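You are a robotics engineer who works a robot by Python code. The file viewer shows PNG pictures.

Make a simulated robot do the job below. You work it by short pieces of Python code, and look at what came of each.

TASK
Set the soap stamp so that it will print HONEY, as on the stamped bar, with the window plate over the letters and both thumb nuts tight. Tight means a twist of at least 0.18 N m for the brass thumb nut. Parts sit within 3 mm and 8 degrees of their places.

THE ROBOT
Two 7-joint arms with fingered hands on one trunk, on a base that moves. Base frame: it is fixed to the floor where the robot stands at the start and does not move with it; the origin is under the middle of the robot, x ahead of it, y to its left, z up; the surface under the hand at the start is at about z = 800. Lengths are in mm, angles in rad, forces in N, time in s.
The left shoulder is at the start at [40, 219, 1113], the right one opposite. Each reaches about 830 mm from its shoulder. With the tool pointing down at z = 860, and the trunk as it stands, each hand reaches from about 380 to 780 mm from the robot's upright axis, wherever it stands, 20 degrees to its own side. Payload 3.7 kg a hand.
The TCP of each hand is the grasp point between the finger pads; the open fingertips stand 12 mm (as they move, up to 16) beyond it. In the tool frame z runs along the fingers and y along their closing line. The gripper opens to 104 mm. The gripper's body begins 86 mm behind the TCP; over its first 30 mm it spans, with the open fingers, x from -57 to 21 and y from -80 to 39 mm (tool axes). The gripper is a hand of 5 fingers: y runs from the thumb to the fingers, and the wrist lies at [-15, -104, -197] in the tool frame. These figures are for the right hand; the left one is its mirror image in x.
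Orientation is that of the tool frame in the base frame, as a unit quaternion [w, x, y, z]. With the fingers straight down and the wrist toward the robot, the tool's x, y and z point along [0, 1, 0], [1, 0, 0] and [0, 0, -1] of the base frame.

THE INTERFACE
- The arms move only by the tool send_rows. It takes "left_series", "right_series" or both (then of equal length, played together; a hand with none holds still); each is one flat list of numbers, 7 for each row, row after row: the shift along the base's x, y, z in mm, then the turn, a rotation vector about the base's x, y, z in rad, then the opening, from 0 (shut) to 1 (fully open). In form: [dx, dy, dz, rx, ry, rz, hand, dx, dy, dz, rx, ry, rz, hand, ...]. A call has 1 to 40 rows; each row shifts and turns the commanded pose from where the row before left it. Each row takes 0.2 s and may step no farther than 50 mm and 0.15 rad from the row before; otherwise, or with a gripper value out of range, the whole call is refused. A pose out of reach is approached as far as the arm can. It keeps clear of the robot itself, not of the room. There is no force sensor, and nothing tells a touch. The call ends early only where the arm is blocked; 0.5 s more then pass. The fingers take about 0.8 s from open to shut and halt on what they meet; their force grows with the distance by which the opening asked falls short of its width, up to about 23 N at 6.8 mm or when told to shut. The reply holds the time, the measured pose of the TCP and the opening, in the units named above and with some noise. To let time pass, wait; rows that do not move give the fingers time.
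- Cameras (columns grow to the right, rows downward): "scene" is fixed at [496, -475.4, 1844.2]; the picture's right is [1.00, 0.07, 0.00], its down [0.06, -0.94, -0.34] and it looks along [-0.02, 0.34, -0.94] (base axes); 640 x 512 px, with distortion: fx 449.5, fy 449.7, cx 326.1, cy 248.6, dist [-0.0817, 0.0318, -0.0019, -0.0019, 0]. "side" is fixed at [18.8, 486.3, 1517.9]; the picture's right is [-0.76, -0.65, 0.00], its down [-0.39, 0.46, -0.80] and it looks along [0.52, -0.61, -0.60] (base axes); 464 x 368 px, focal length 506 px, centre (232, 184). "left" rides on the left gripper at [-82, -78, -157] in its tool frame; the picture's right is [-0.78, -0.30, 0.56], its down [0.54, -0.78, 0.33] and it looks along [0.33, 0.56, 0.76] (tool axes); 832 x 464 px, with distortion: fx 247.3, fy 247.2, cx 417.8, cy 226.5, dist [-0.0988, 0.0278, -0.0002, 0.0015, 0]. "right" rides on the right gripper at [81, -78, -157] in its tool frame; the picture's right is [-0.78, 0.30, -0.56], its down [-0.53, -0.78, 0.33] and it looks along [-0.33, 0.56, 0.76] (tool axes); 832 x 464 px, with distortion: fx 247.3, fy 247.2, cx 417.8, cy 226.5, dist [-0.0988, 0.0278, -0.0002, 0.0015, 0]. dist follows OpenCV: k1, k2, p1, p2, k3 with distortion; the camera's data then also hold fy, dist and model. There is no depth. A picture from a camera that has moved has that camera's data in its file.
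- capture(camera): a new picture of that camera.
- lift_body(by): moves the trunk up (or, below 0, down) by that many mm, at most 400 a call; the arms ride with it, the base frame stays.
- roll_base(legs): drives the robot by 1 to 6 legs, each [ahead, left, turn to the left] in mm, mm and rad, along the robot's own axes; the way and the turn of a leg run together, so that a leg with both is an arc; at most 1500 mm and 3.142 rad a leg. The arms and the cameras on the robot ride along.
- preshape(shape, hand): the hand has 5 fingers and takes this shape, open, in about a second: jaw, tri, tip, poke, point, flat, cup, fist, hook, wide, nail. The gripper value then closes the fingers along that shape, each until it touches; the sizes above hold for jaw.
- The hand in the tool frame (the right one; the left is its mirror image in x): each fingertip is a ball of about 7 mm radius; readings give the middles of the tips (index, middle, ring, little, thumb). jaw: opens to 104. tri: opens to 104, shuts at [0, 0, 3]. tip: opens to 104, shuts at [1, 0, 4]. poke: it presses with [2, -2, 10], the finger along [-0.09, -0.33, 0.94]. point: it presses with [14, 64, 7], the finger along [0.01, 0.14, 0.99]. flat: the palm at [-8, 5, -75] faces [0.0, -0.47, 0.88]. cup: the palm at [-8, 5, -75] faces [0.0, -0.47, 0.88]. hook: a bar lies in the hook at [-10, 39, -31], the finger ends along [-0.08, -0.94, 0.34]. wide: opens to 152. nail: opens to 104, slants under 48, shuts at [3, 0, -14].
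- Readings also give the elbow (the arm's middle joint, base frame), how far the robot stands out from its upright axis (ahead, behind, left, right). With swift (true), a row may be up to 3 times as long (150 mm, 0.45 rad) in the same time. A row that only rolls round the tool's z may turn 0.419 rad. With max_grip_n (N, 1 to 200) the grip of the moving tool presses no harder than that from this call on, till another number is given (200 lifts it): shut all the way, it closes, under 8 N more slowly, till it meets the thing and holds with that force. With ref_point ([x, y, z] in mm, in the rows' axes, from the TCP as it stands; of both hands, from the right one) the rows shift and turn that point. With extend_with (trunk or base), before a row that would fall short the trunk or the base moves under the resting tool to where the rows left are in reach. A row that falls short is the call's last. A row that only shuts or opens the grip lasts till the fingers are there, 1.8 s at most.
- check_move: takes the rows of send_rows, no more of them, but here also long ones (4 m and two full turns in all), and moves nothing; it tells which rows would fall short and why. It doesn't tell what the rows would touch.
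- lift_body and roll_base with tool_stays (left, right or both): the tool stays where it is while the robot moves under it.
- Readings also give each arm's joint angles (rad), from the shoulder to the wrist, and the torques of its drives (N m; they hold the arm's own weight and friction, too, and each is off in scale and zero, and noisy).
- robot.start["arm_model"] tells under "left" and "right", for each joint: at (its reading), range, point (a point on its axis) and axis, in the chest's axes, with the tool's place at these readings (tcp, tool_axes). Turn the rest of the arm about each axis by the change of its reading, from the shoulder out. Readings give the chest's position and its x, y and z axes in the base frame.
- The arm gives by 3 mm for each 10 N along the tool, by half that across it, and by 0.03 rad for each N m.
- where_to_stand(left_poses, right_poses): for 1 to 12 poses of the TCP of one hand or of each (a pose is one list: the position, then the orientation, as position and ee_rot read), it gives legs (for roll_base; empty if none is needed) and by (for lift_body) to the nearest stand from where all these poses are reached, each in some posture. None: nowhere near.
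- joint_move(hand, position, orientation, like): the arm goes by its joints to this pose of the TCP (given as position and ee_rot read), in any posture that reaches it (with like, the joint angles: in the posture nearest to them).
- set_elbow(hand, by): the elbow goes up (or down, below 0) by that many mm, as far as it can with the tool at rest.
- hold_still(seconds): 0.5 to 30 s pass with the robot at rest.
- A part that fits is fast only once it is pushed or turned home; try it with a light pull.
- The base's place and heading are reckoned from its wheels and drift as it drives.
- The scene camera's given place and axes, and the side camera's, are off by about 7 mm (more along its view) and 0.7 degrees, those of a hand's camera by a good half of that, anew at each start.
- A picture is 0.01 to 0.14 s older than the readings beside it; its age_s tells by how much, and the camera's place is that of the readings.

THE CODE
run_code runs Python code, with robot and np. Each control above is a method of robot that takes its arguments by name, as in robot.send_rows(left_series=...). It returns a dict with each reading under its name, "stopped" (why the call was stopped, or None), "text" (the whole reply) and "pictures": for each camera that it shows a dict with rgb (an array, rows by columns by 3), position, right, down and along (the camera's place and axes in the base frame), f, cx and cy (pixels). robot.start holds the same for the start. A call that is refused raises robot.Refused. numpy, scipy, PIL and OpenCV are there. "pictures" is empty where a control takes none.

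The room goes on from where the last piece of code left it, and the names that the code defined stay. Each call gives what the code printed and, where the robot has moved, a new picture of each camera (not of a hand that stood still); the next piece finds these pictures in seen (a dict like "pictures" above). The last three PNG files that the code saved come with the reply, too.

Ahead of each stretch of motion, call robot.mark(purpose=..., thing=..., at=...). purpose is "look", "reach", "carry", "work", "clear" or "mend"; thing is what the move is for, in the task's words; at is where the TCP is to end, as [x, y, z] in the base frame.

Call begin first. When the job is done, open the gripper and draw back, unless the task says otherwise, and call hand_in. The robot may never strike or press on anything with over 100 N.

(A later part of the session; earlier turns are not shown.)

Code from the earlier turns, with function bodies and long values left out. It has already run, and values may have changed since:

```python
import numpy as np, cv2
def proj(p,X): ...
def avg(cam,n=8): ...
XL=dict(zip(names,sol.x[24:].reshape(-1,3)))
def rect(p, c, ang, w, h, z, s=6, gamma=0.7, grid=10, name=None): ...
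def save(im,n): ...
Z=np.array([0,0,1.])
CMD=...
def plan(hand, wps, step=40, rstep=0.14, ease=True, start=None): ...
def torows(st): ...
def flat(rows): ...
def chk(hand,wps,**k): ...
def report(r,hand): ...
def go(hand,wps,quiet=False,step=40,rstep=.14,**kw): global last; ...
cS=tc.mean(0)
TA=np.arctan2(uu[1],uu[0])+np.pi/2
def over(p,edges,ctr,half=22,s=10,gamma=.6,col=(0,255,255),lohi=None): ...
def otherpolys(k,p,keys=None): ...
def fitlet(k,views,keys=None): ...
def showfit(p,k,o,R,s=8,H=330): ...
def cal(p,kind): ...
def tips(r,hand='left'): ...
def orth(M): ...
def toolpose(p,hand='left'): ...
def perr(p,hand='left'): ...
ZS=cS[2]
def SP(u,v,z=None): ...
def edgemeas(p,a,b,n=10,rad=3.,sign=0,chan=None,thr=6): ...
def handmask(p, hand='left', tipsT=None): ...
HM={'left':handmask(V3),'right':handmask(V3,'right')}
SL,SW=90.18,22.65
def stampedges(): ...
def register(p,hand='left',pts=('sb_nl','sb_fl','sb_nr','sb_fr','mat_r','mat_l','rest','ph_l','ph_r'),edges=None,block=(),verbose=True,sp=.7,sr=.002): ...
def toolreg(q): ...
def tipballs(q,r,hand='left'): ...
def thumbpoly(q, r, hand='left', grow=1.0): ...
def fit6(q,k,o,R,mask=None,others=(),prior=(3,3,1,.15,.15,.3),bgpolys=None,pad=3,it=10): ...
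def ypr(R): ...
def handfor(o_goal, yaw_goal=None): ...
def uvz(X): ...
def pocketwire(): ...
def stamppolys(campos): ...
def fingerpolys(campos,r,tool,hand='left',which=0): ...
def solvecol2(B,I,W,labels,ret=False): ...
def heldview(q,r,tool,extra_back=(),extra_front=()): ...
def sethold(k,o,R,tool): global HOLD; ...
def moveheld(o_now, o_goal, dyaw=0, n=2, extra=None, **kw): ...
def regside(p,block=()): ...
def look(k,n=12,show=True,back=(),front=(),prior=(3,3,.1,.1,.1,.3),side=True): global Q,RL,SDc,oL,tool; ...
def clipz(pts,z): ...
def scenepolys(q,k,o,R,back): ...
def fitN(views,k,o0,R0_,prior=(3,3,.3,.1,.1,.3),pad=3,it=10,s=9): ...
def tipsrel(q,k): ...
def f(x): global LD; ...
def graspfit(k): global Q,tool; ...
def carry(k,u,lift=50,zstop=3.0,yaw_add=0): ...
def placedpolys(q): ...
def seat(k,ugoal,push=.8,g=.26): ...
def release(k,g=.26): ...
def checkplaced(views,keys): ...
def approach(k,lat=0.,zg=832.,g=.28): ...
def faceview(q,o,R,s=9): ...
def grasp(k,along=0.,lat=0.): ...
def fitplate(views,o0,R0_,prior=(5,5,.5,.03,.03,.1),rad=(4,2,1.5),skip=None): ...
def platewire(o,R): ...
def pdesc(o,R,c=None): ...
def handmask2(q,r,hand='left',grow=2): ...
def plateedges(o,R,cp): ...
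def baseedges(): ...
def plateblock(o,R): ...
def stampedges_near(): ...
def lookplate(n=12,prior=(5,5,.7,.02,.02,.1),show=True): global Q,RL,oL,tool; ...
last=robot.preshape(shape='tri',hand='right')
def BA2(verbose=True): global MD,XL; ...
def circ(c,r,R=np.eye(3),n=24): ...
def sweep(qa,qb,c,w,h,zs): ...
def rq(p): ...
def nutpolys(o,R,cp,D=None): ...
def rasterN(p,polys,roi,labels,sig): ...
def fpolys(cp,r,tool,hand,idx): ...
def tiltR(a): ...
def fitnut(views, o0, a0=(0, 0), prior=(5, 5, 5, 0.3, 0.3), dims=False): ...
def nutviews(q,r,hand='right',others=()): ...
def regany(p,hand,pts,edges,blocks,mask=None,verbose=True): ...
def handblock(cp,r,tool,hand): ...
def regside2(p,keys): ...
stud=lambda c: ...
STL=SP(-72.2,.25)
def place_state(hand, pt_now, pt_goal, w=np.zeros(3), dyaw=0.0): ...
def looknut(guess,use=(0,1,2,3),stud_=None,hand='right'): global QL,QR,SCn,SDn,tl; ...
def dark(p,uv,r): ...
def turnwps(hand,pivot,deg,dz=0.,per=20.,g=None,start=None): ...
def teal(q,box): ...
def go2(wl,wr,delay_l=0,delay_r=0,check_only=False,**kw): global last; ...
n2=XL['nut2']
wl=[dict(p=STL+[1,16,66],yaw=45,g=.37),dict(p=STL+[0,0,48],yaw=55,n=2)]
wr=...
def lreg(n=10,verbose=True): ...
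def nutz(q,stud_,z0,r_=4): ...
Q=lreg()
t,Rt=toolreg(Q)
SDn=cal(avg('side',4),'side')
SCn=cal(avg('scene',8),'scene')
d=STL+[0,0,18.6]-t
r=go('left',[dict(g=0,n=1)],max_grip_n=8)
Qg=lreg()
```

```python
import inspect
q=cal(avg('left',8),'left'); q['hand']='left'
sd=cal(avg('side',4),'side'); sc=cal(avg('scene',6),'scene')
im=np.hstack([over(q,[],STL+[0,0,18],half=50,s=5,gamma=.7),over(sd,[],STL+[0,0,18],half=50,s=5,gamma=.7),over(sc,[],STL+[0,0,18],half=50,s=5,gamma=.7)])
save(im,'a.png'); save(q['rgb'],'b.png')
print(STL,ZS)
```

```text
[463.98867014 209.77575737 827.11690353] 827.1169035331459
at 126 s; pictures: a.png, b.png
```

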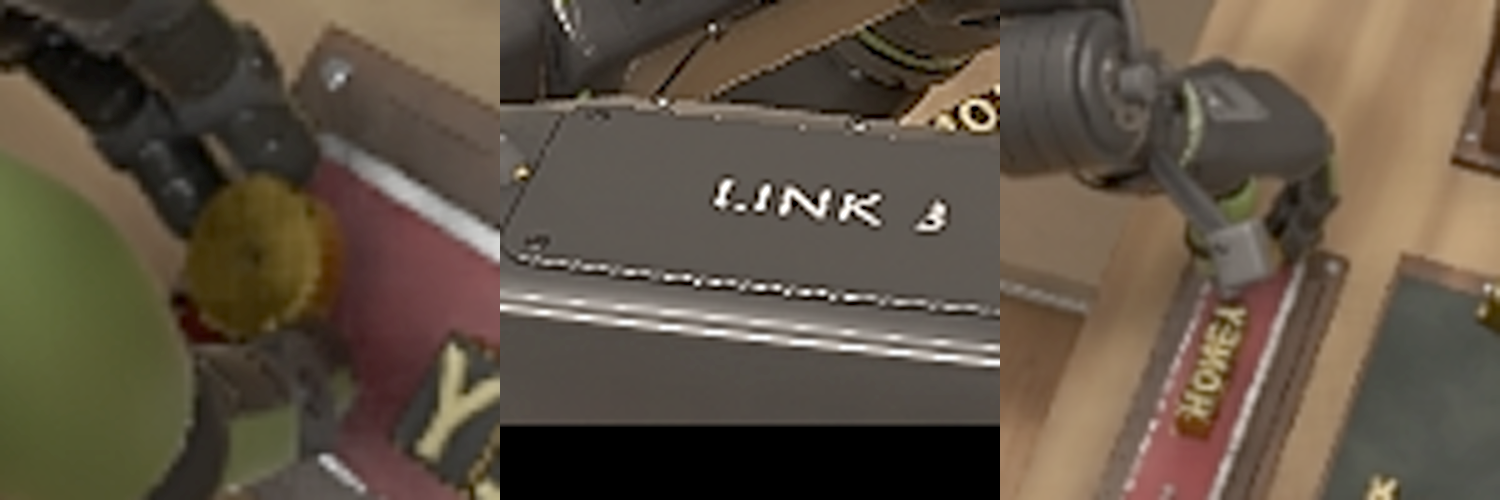

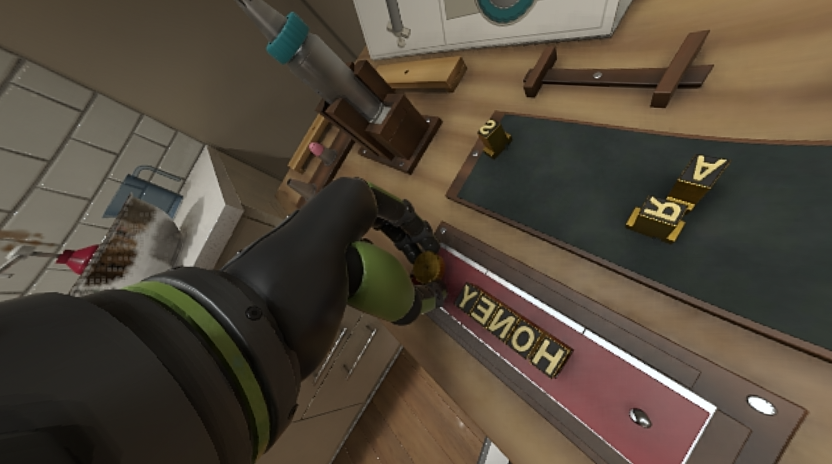

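```python
robot.mark(purpose='work',thing='brass thumb nut',at=[float(x) for x in CMD['left']['p']])
r=go('left',[dict(yaw=-195,n=15)])
print(r['left_fingertips'],r['left_joint angles'],r['left_joint torques'],r['left_position'],uvz(np.array(r['left_position'])))
q=cal(avg('left',8),'left'); q['hand']='left'; Q2=q
sd=cal(avg('side',4),'side'); sc=cal(avg('scene',6),'scene')
im=np.hstack([over(q,[],STL+[0,0,18],half=50,s=5,gamma=.7),over(sd,[],STL+[0,0,18],half=50,s=5,gamma=.7),over(sc,[],STL+[0,0,18],half=50,s=5,gamma=.7)])
save(im,'a.png')
```

```text
left t 129.3 cmd [465.4 210.9 846.1] -195.0 err [-2.4 -0.1 -0.3] [ 0.001 -0.002 -0.002] w 18.7 stop None
[[-8.9, 14.9, 3.1], [9.0, 15.7, 4.1], [24.6, -5.4, -64.9], [37.6, -5.3, -70.0], [-1.0, -18.3, 2.9]] [1.641, 0.599, -1.906, 1.545, 2.025, -1.792, -2.494] [13.66, -0.01, 5.3, -0.86, 0.27, -0.82, 0.08] [463.0, 210.8, 845.8] [-72.96  -0.95  18.68]
at 129 s; pictures: scene, left, side, a.png
```

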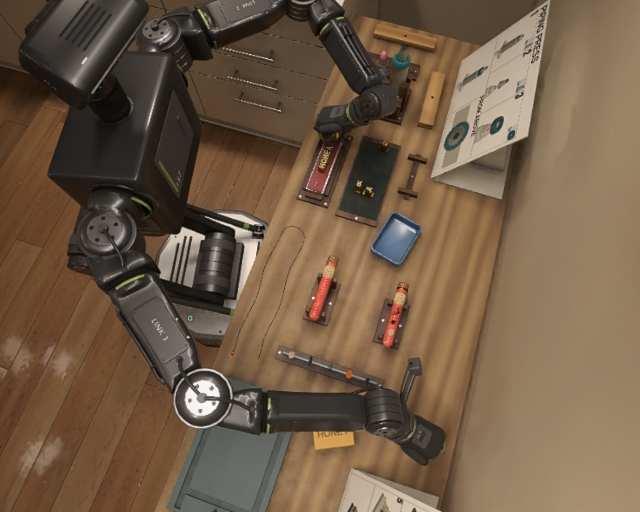

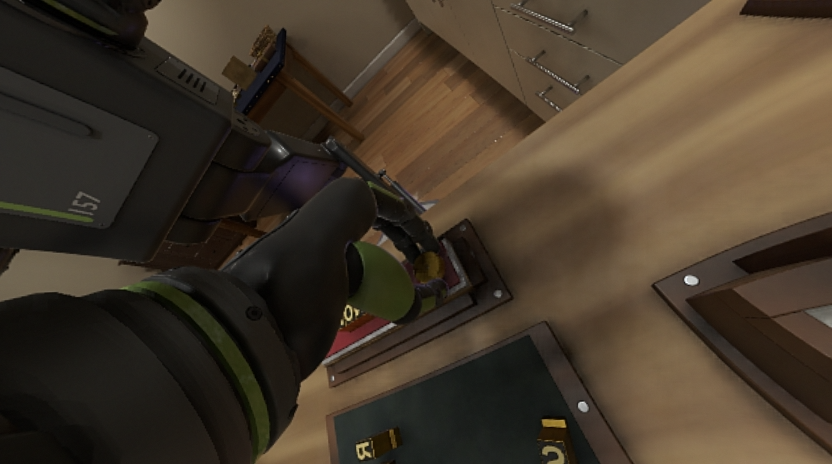

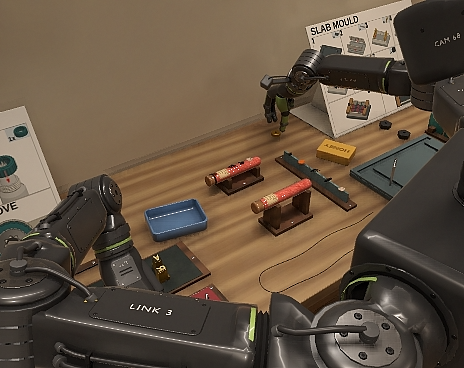

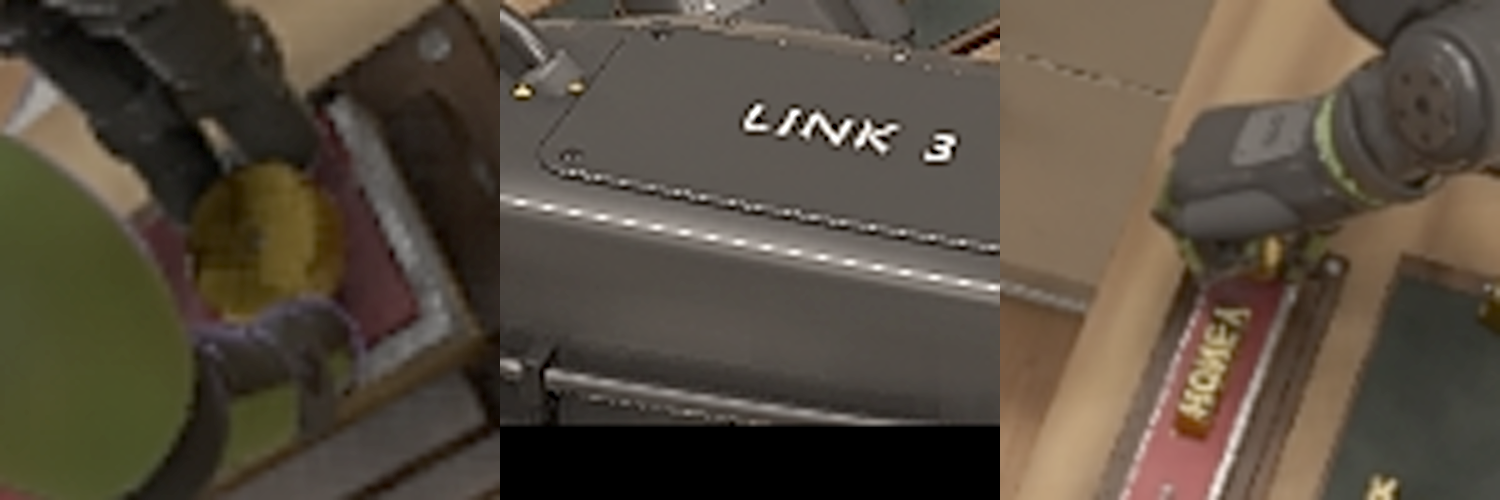

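```python
p=avg('left',20); q=cal(p,'left'); q['hand']='left'
Q2=regany(p,'left',('sb_nl','sb_fl','sb_fr','mat_l'),[(SP(-SL,SW),SP(-SL,-SW),8),(SP(-SL,SW),SP(-20,SW),12)],[],handmask2(q,last,'left')|HM['left'])
print(toolreg(Q2)[0],uvz(toolreg(Q2)[0]))
print(nutz(Q2,STL,18),nutz(Qg,STL,19))
ims=[]
for qq in (Qg,Q2):
    row=[]
    for z in (None,19,18,17,16):
        E=[] if z is None else circ(STL+[0,0,z],13)+circ(STL+[0,0,z],2.4)+circ(STL+[0,0,z-7.7],13)
        row.append(over(qq,E,STL+[0,0,17],half=24,s=7,gamma=.5))
    ims.append(np.hstack(row))
save(np.vstack(ims),'a.png')
E=[(SP(-SL,-SW),SP(SL,-SW)),(SP(-SL,SW),SP(SL,SW)),(SP(-SL,-SW),SP(-SL,SW))]
save(over(Q2,E,STL+[0,0,0],half=(130,110),s=4,gamma=.5),'b.png')
```

```text
reg [1.23 0.01 1.02] [ 0.0005  0.0006 -0.0025] {'sb_nl': 0.2, 'sb_fl': 0.3, 'sb_fr': 0.1, 'mat_l': 0.3} 4 edge rms 0.31
[464.05111775 210.23752606 846.10145654] [-72.66   0.2   18.98]
(18.45, 1.13) (17.7, 0.73)
at 129 s; pictures: a.png, b.png
```

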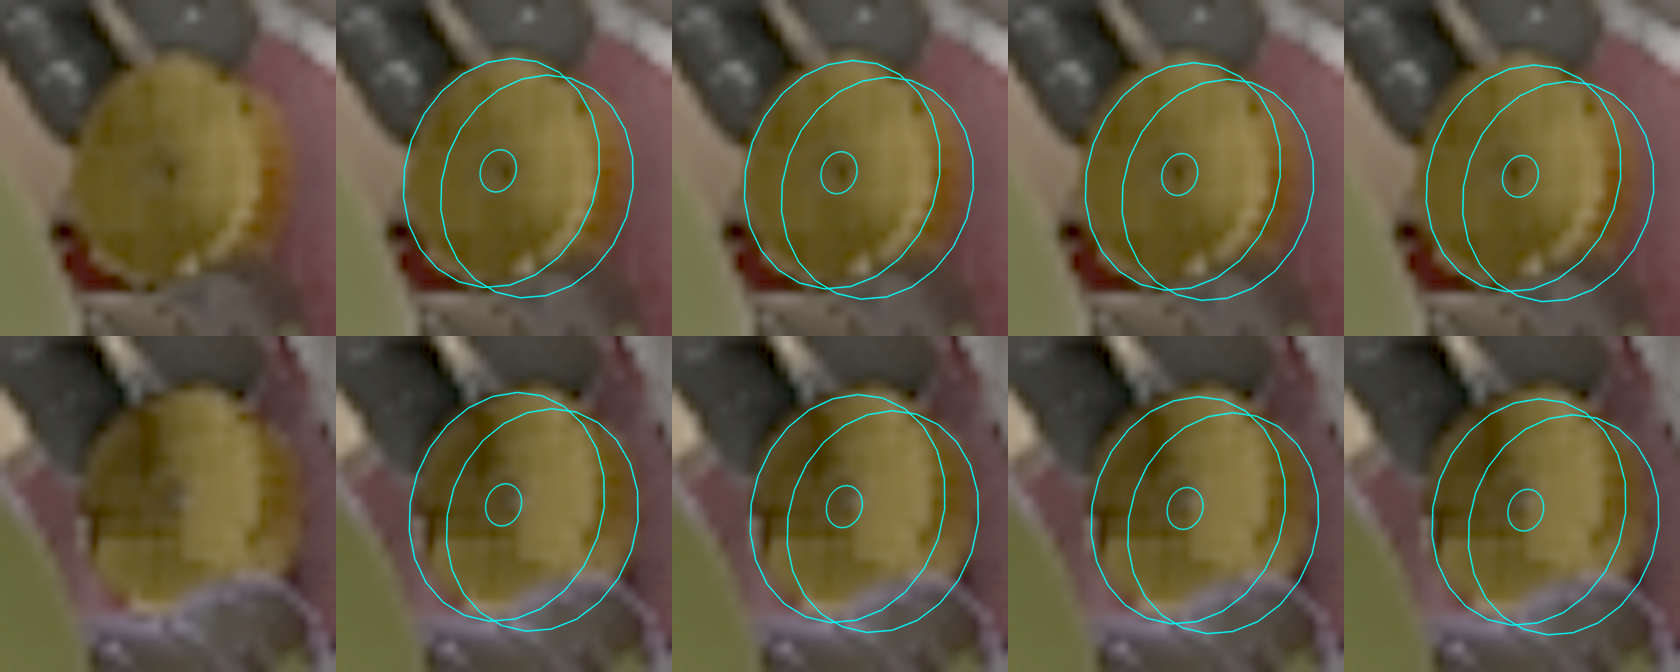

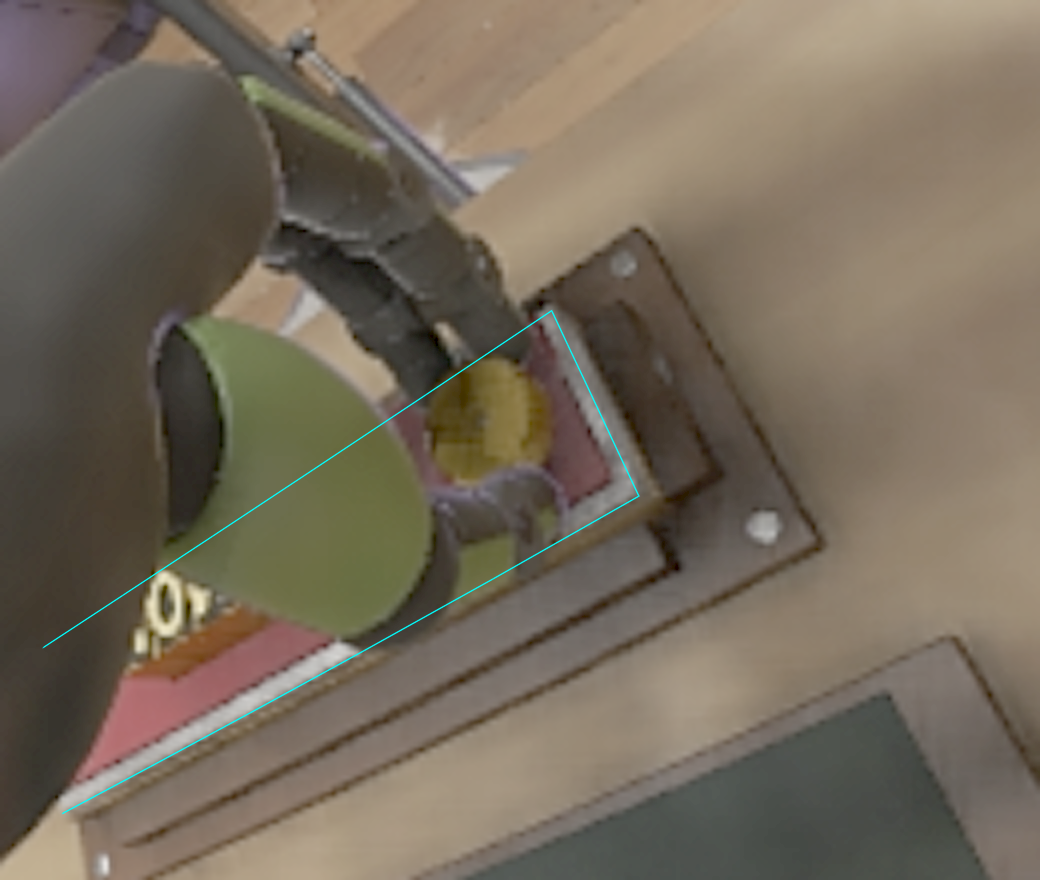

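```python
def rewind(hand,y0,z,lift=14,g=0.315,xy=None):
    c=CMD[hand]; p=c['p'].copy(); y=c['yaw']; pn=p.copy(); pn[2]=z
    if xy is not None: pn[:2]=xy
    up=p+[0,0,lift]
    w=[dict(g=g,n=1),dict(p=up,yaw=y+8,n=1),dict(yaw=y0-16,n=int(np.ceil((y0-16-y-8)/22.))),dict(p=pn+[0,0,4],yaw=y0-8,n=1),dict(p=pn,yaw=y0,n=1)]
    return w
def look3(stud_,hand='left',name='a.png'):
    q=cal(avg(hand,10),hand); q['hand']=hand
    sd=cal(avg('side',3),'side'); sc=cal(avg('scene',6),'scene')
    save(np.hstack([over(c,[],stud_+[0,0,15],half=50,s=5,gamma=.6) for c in(q,sd,sc)]),name); return q
w=rewind('left',45,844.3)
print(chk('left',w+[dict(g=0,n=1),dict(yaw=-195,n=13)]))
r=go('left',w+[dict(g=0,n=1)])
print(r['left_fingertips'],r['left_joint torques'],r['left_position'],uvz(np.array(r['left_position'])))
Q3=lreg(16); print(uvz(toolreg(Q3)[0]),nutz(Q3,STL,18))
def nutrow(qq,stud_,zs):
    return np.hstack([over(qq,[] if z is None else circ(stud_+[0,0,z],13)+circ(stud_+[0,0,z],2.4)+circ(stud_+[0,0,z-7.7],13),stud_+[0,0,17],half=24,s=7,gamma=.5) for z in zs])
save(np.vstack([nutrow(qq,STL,(None,19,18,17,16)) for qq in (Qg,Q3)]),'a.png')
```

```text
28 every row is in reach
None
left t 134.9 cmd [465.4 210.9 844.3] 45.0 err [-0.9 -1.3  2.4] [-0.003 -0.001 -0.   ] w 20.1 stop None
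[[-8.0, 16.0, 4.2], [9.0, 15.7, 4.1], [24.7, -6.9, -59.8], [35.5, -7.7, -65.3], [0.4, -18.2, 3.1]] [9.39, 0.11, 4.51, -0.36, -0.4, -0.46, 0.01] [464.5, 209.6, 846.7] [-72.15   0.79  19.58]
reg [ 0.38 -0.54  0.02] [-0.0016  0.0027 -0.0013] {'sb_fl': 1.7, 'mat_l': 0.7, 'rest': 0.7} 28 edge rms 0.36
[-70.65   1.31  18.15] (17.15, 0.37)
at 135 s; pictures: scene, left, side, a.png
```

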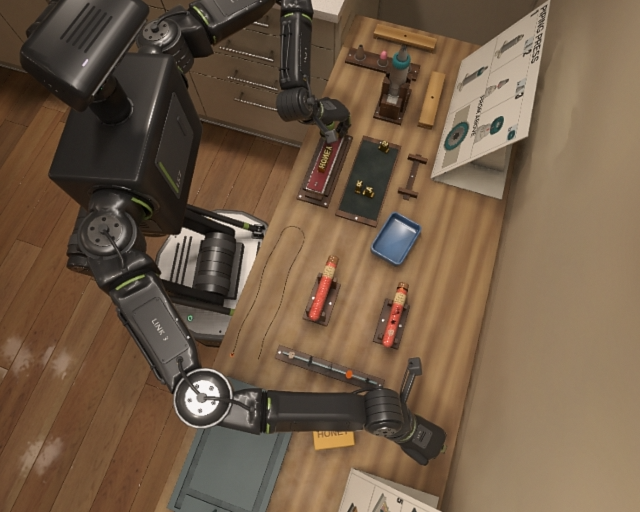

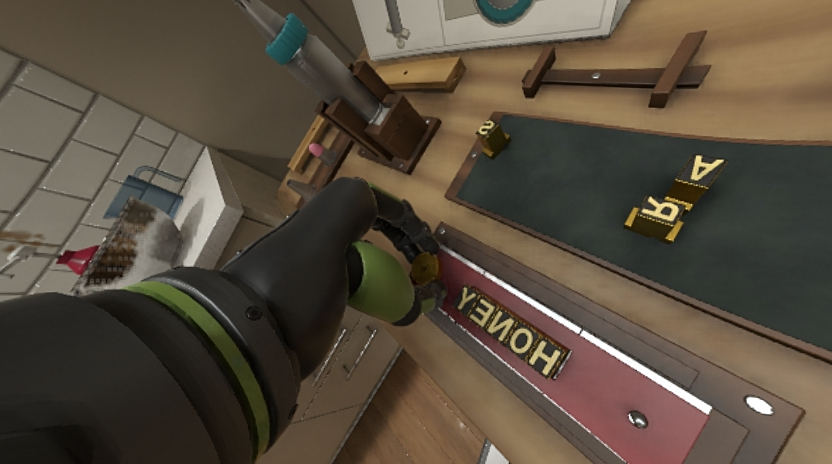

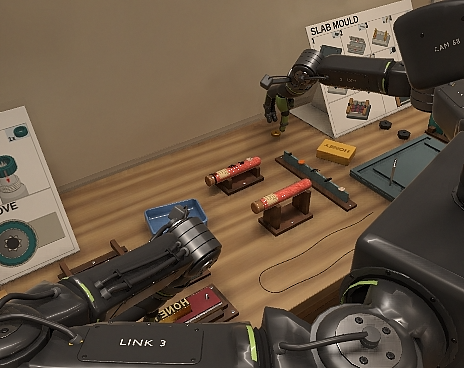

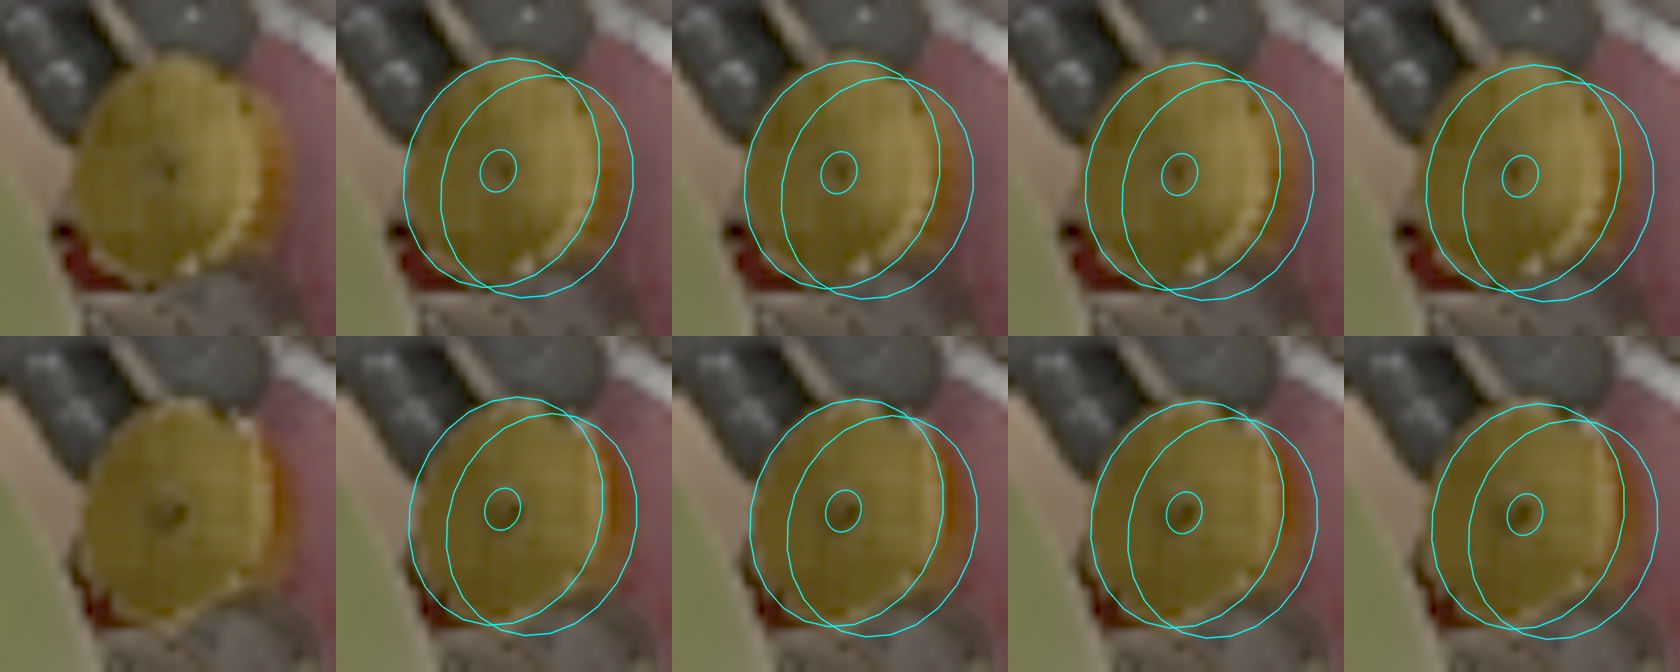

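```python
ims=[rect(qq,cS[:2],np.radians(TA),200,70,ZS+24.5,s=7,gamma=.6) for qq in (Qg,Q3)]
print([getattr(i,'shape',None) for i in ims])
ims2=[over(qq,[],SP(-30,0,15),half=(110,70),s=5,gamma=.6) for qq in (Qg,Q3)]
save(np.vstack(ims2),'b.png')
print(last['text'])
```

```text
[(490, 1400, 3), (490, 1400, 3)]
t: 134.9
left_position: [464.5, 209.6, 846.7]
left_ee_rot: [0.001, 0.383, 0.924, -0.001]
left_gripper_width: 20.1
left_shape: tri
left_fingertips: [[-8.0, 16.0, 4.2], [9.0, 15.7, 4.1], [24.7, -6.9, -59.8], [35.5, -7.7, -65.3], [0.4, -18.2, 3.1]]
left_joint angles: [1.656, 0.773, -1.936, 2.269, 0.941, -1.737, 2.32]
left_joint torques: [9.39, 0.11, 4.51, -0.36, -0.4, -0.46, 0.01]
left_elbow: [338.4, 429.4, 1126.4]
right_position: [691.6, -492.0, 839.7]
right_ee_rot: [-0.004, 0.843, 0.538, -0.002]
right_gripper_width: 37.2
right_shape: tri
right_fingertips: [[8.8, 25.5, 4.7], [-8.0, 25.5, 4.3], [-24.9, -6.3, -56.6], [-35.8, -8.1, -62.1], [-0.5, -26.0, 3.4]]
right_joint angles: [1.414, 0.944, -1.552, 1.023, -1.981, 0.89, -2.466]
right_joint torques: [14.35, 2.64, 6.21, 0.87, -0.4, -0.64, 0.07]
right_elbow: [299.4, -463.6, 1078.5]
left joints allow a turn about the tool's z of: [1.571, -0.873]
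trunk travel left (down, up): [-350.0, 121.0]
robot x, y, heading: [59.7, 5.0, -0.001]
stands out: [689.0, 374.0, 497.0, 559.0]
chest position: [62.2, -1.8, 1111.5]
chest axes: [[1.0, -0.0008, -0.0019], [0.0008, 1.0, 0.0012], [0.0019, -0.0012, 1.0]]
at 135 s; pictures: b.png
```

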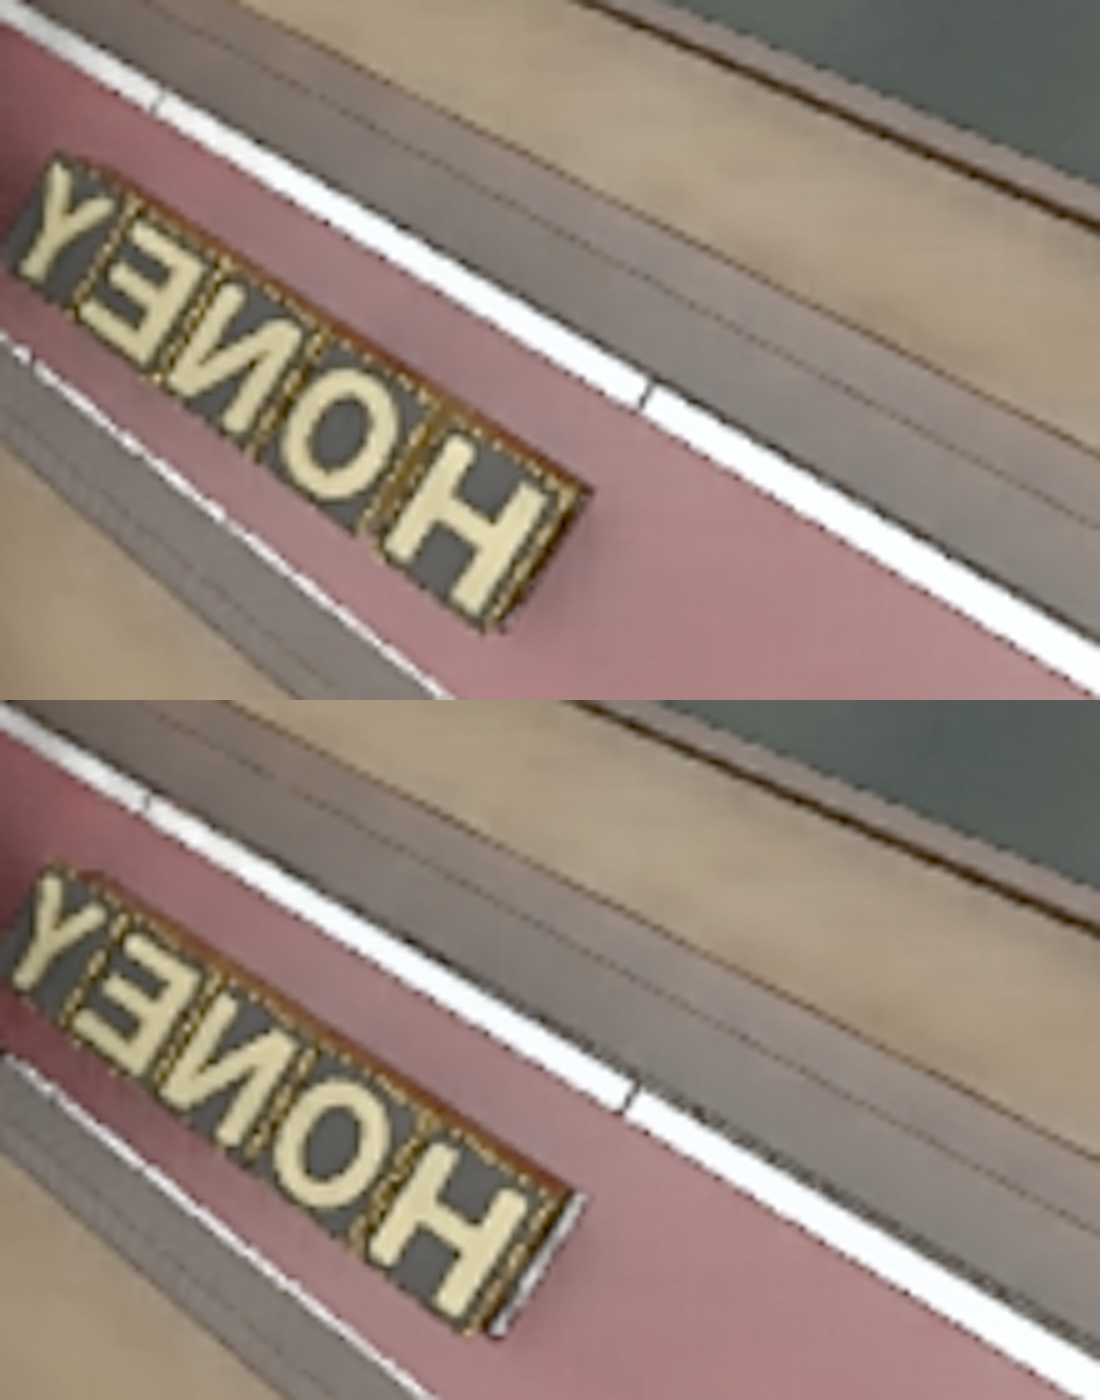

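```python
Q3=lreg(24)
ims=[rect(qq,SP(10,0)[:2],np.radians(TA),190,70,z,s=7,gamma=.6) for z in (ZS+24.5,ZS+4.6) for qq in (Qg,Q3)]
save(np.vstack(ims[:2]),'a.png'); save(np.vstack(ims[2:]),'b.png')
sd=cal(avg('side',8),'side'); save(over(sd,[],SP(0,0,10),half=(50,35),s=12,gamma=.7),'c.png')
print(Qg['position'],Q3['position'])
```

```text
reg [ 0.38 -0.54  0.02] [-0.0016  0.0027 -0.0013] {'sb_fl': 1.7, 'mat_l': 0.7, 'rest': 0.7} 28 edge rms 0.36
[ 461.6031778    98.04213158 1006.93294869] [ 462.65735975   96.10527954 1006.58080884]
at 135 s; pictures: a.png, b.png, c.png
```

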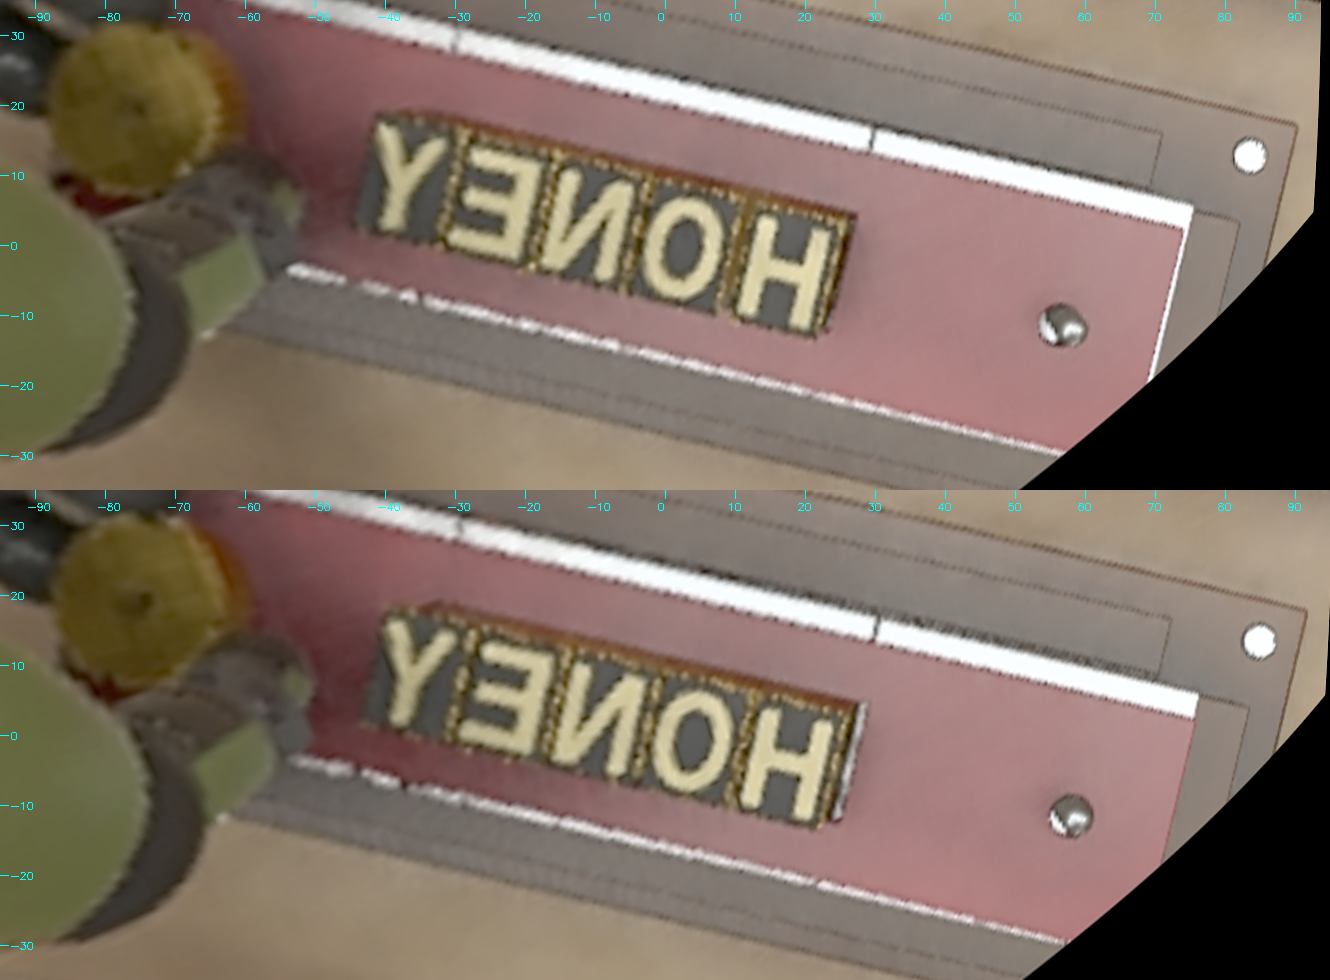

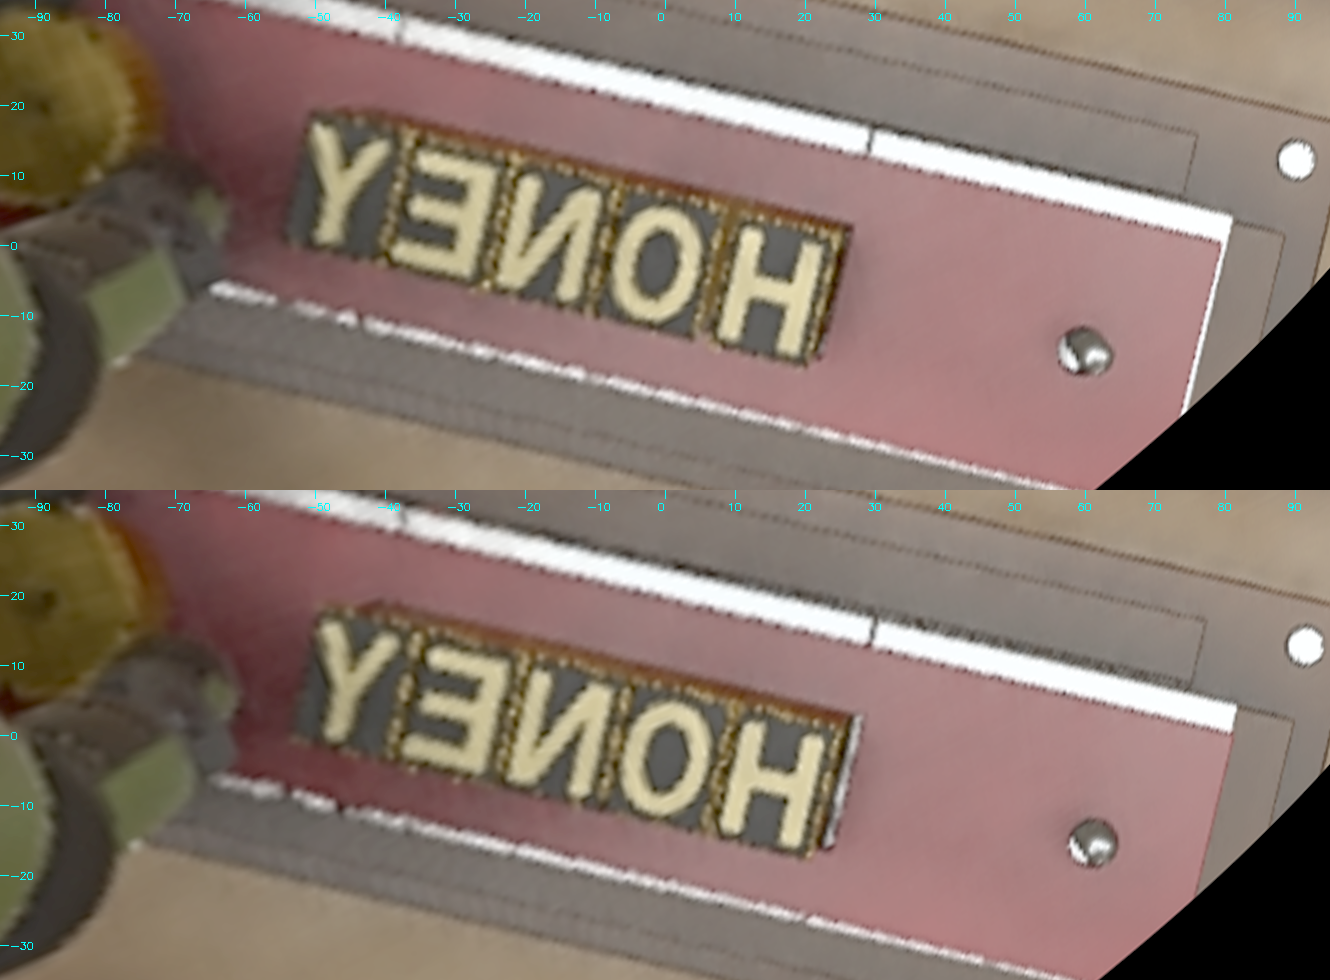

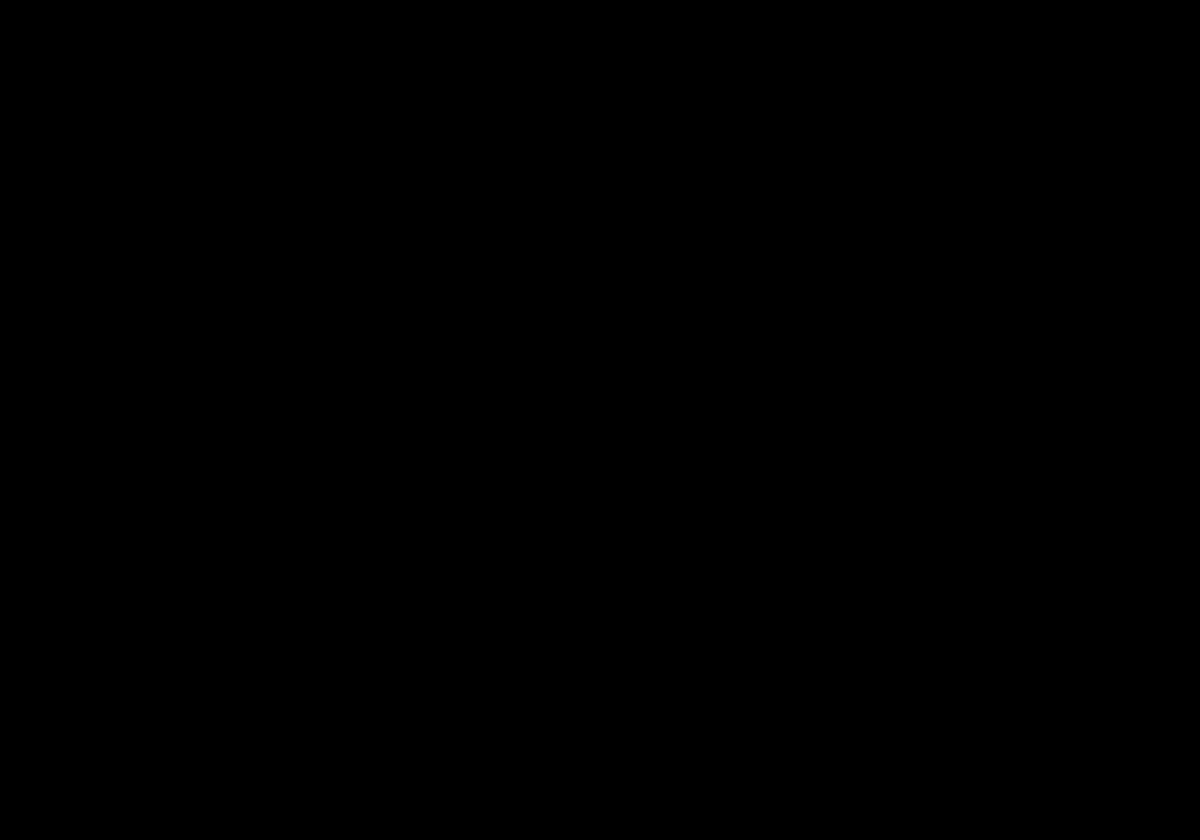

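```python
print(sd['rgb'].mean(),proj(sd,SP(0,0,10)))
sd=cal(avg('side',4),'side'); print(sd['rgb'].mean(),proj(sd,SP(0,0,10)))
save(over(sd,[],SP(0,0,10),half=(50,35),s=12,gamma=.7),'c.png')
```

```text
85.1736787856072 [192.65479321 515.3221147 ]
85.23515000312344 [192.65479321 515.3221147 ]
at 135 s; pictures: c.png
```

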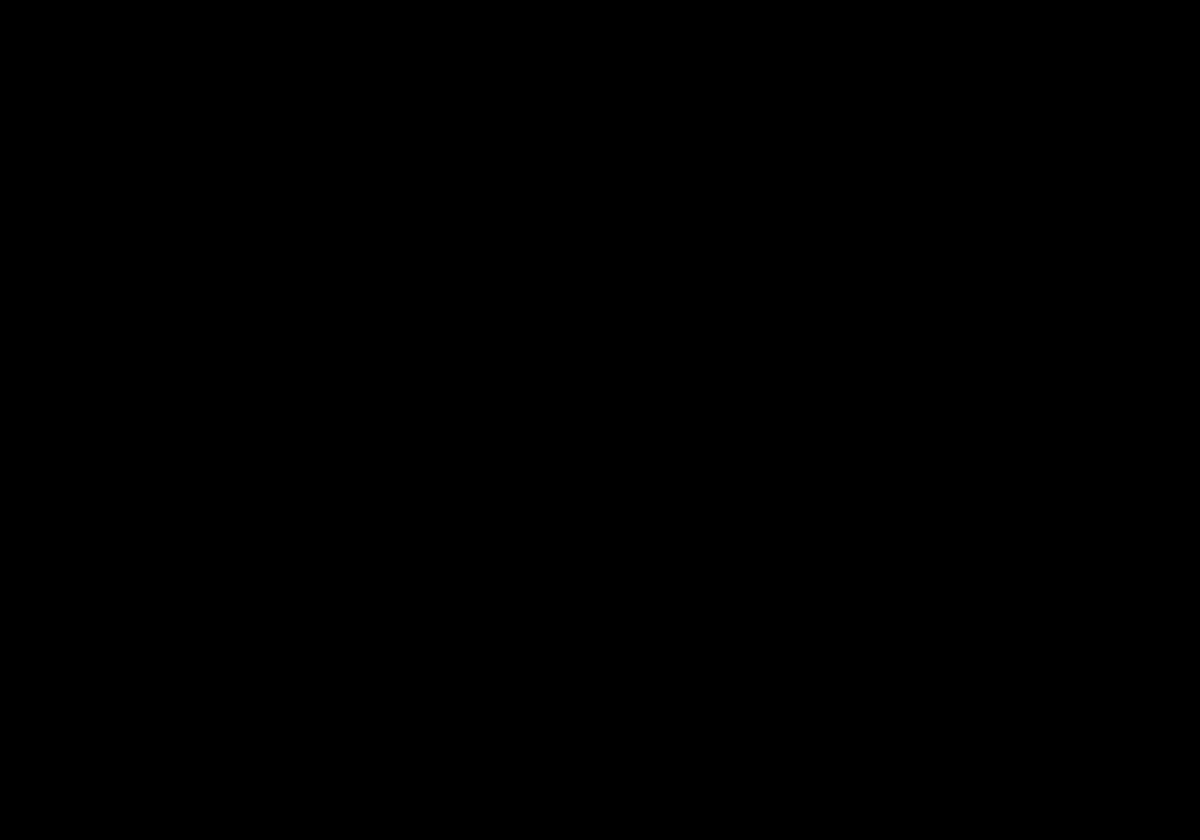

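```python
r=go('left',[dict(yaw=-195,n=13)])
print(r['left_fingertips'],r['left_joint torques'],r['left_position'],uvz(np.array(r['left_position'])))
p=avg('left',16); q=cal(p,'left'); q['hand']='left'
def lreg2(p):
    q=cal(p,'left'); q['hand']='left'
    return regany(p,'left',('sb_nl','sb_fl','sb_fr','mat_l'),[(SP(-SL,SW),SP(-SL,-SW),8),(SP(-SL,SW),SP(-20,SW),12)],[],handmask2(q,last,'left')|HM['left'])
Q4=lreg2(p); print(uvz(toolreg(Q4)[0]))
save(np.vstack([nutrow(qq,STL,(None,19,18,17,16)) for qq in (Q2,Q4)]),'a.png')
sc=cal(avg('scene',10),'scene'); save(over(sc,[],SP(0,0,ZS+10),half=(45,55),s=9,gamma=.7),'c.png')
```

```text
left t 138.2 cmd [465.4 210.9 844.3] -195.0 err [-3.  -1.4  1.4] [0.002 0.004 0.001] w 17.4 stop None
[[-9.5, 15.9, 4.3], [9.5, 14.2, 3.3], [25.4, -4.3, -64.5], [37.5, -6.3, -71.0], [-0.7, -18.0, 3.3]] [11.84, 0.04, 4.6, -1.27, 0.1, -0.42, 0.03] [462.4, 209.5, 845.7] [-71.56  -1.23  18.58]
reg [ 0.07 -0.01 -0.28] [-0.0014  0.0002 -0.0059] {'sb_nl': 1.0, 'sb_fl': 0.5, 'sb_fr': 0.2, 'mat_l': 0.6} 5 edge rms 0.22
[-71.54   0.    18.58]
at 138 s; pictures: scene, left, side, a.png, c.png
```

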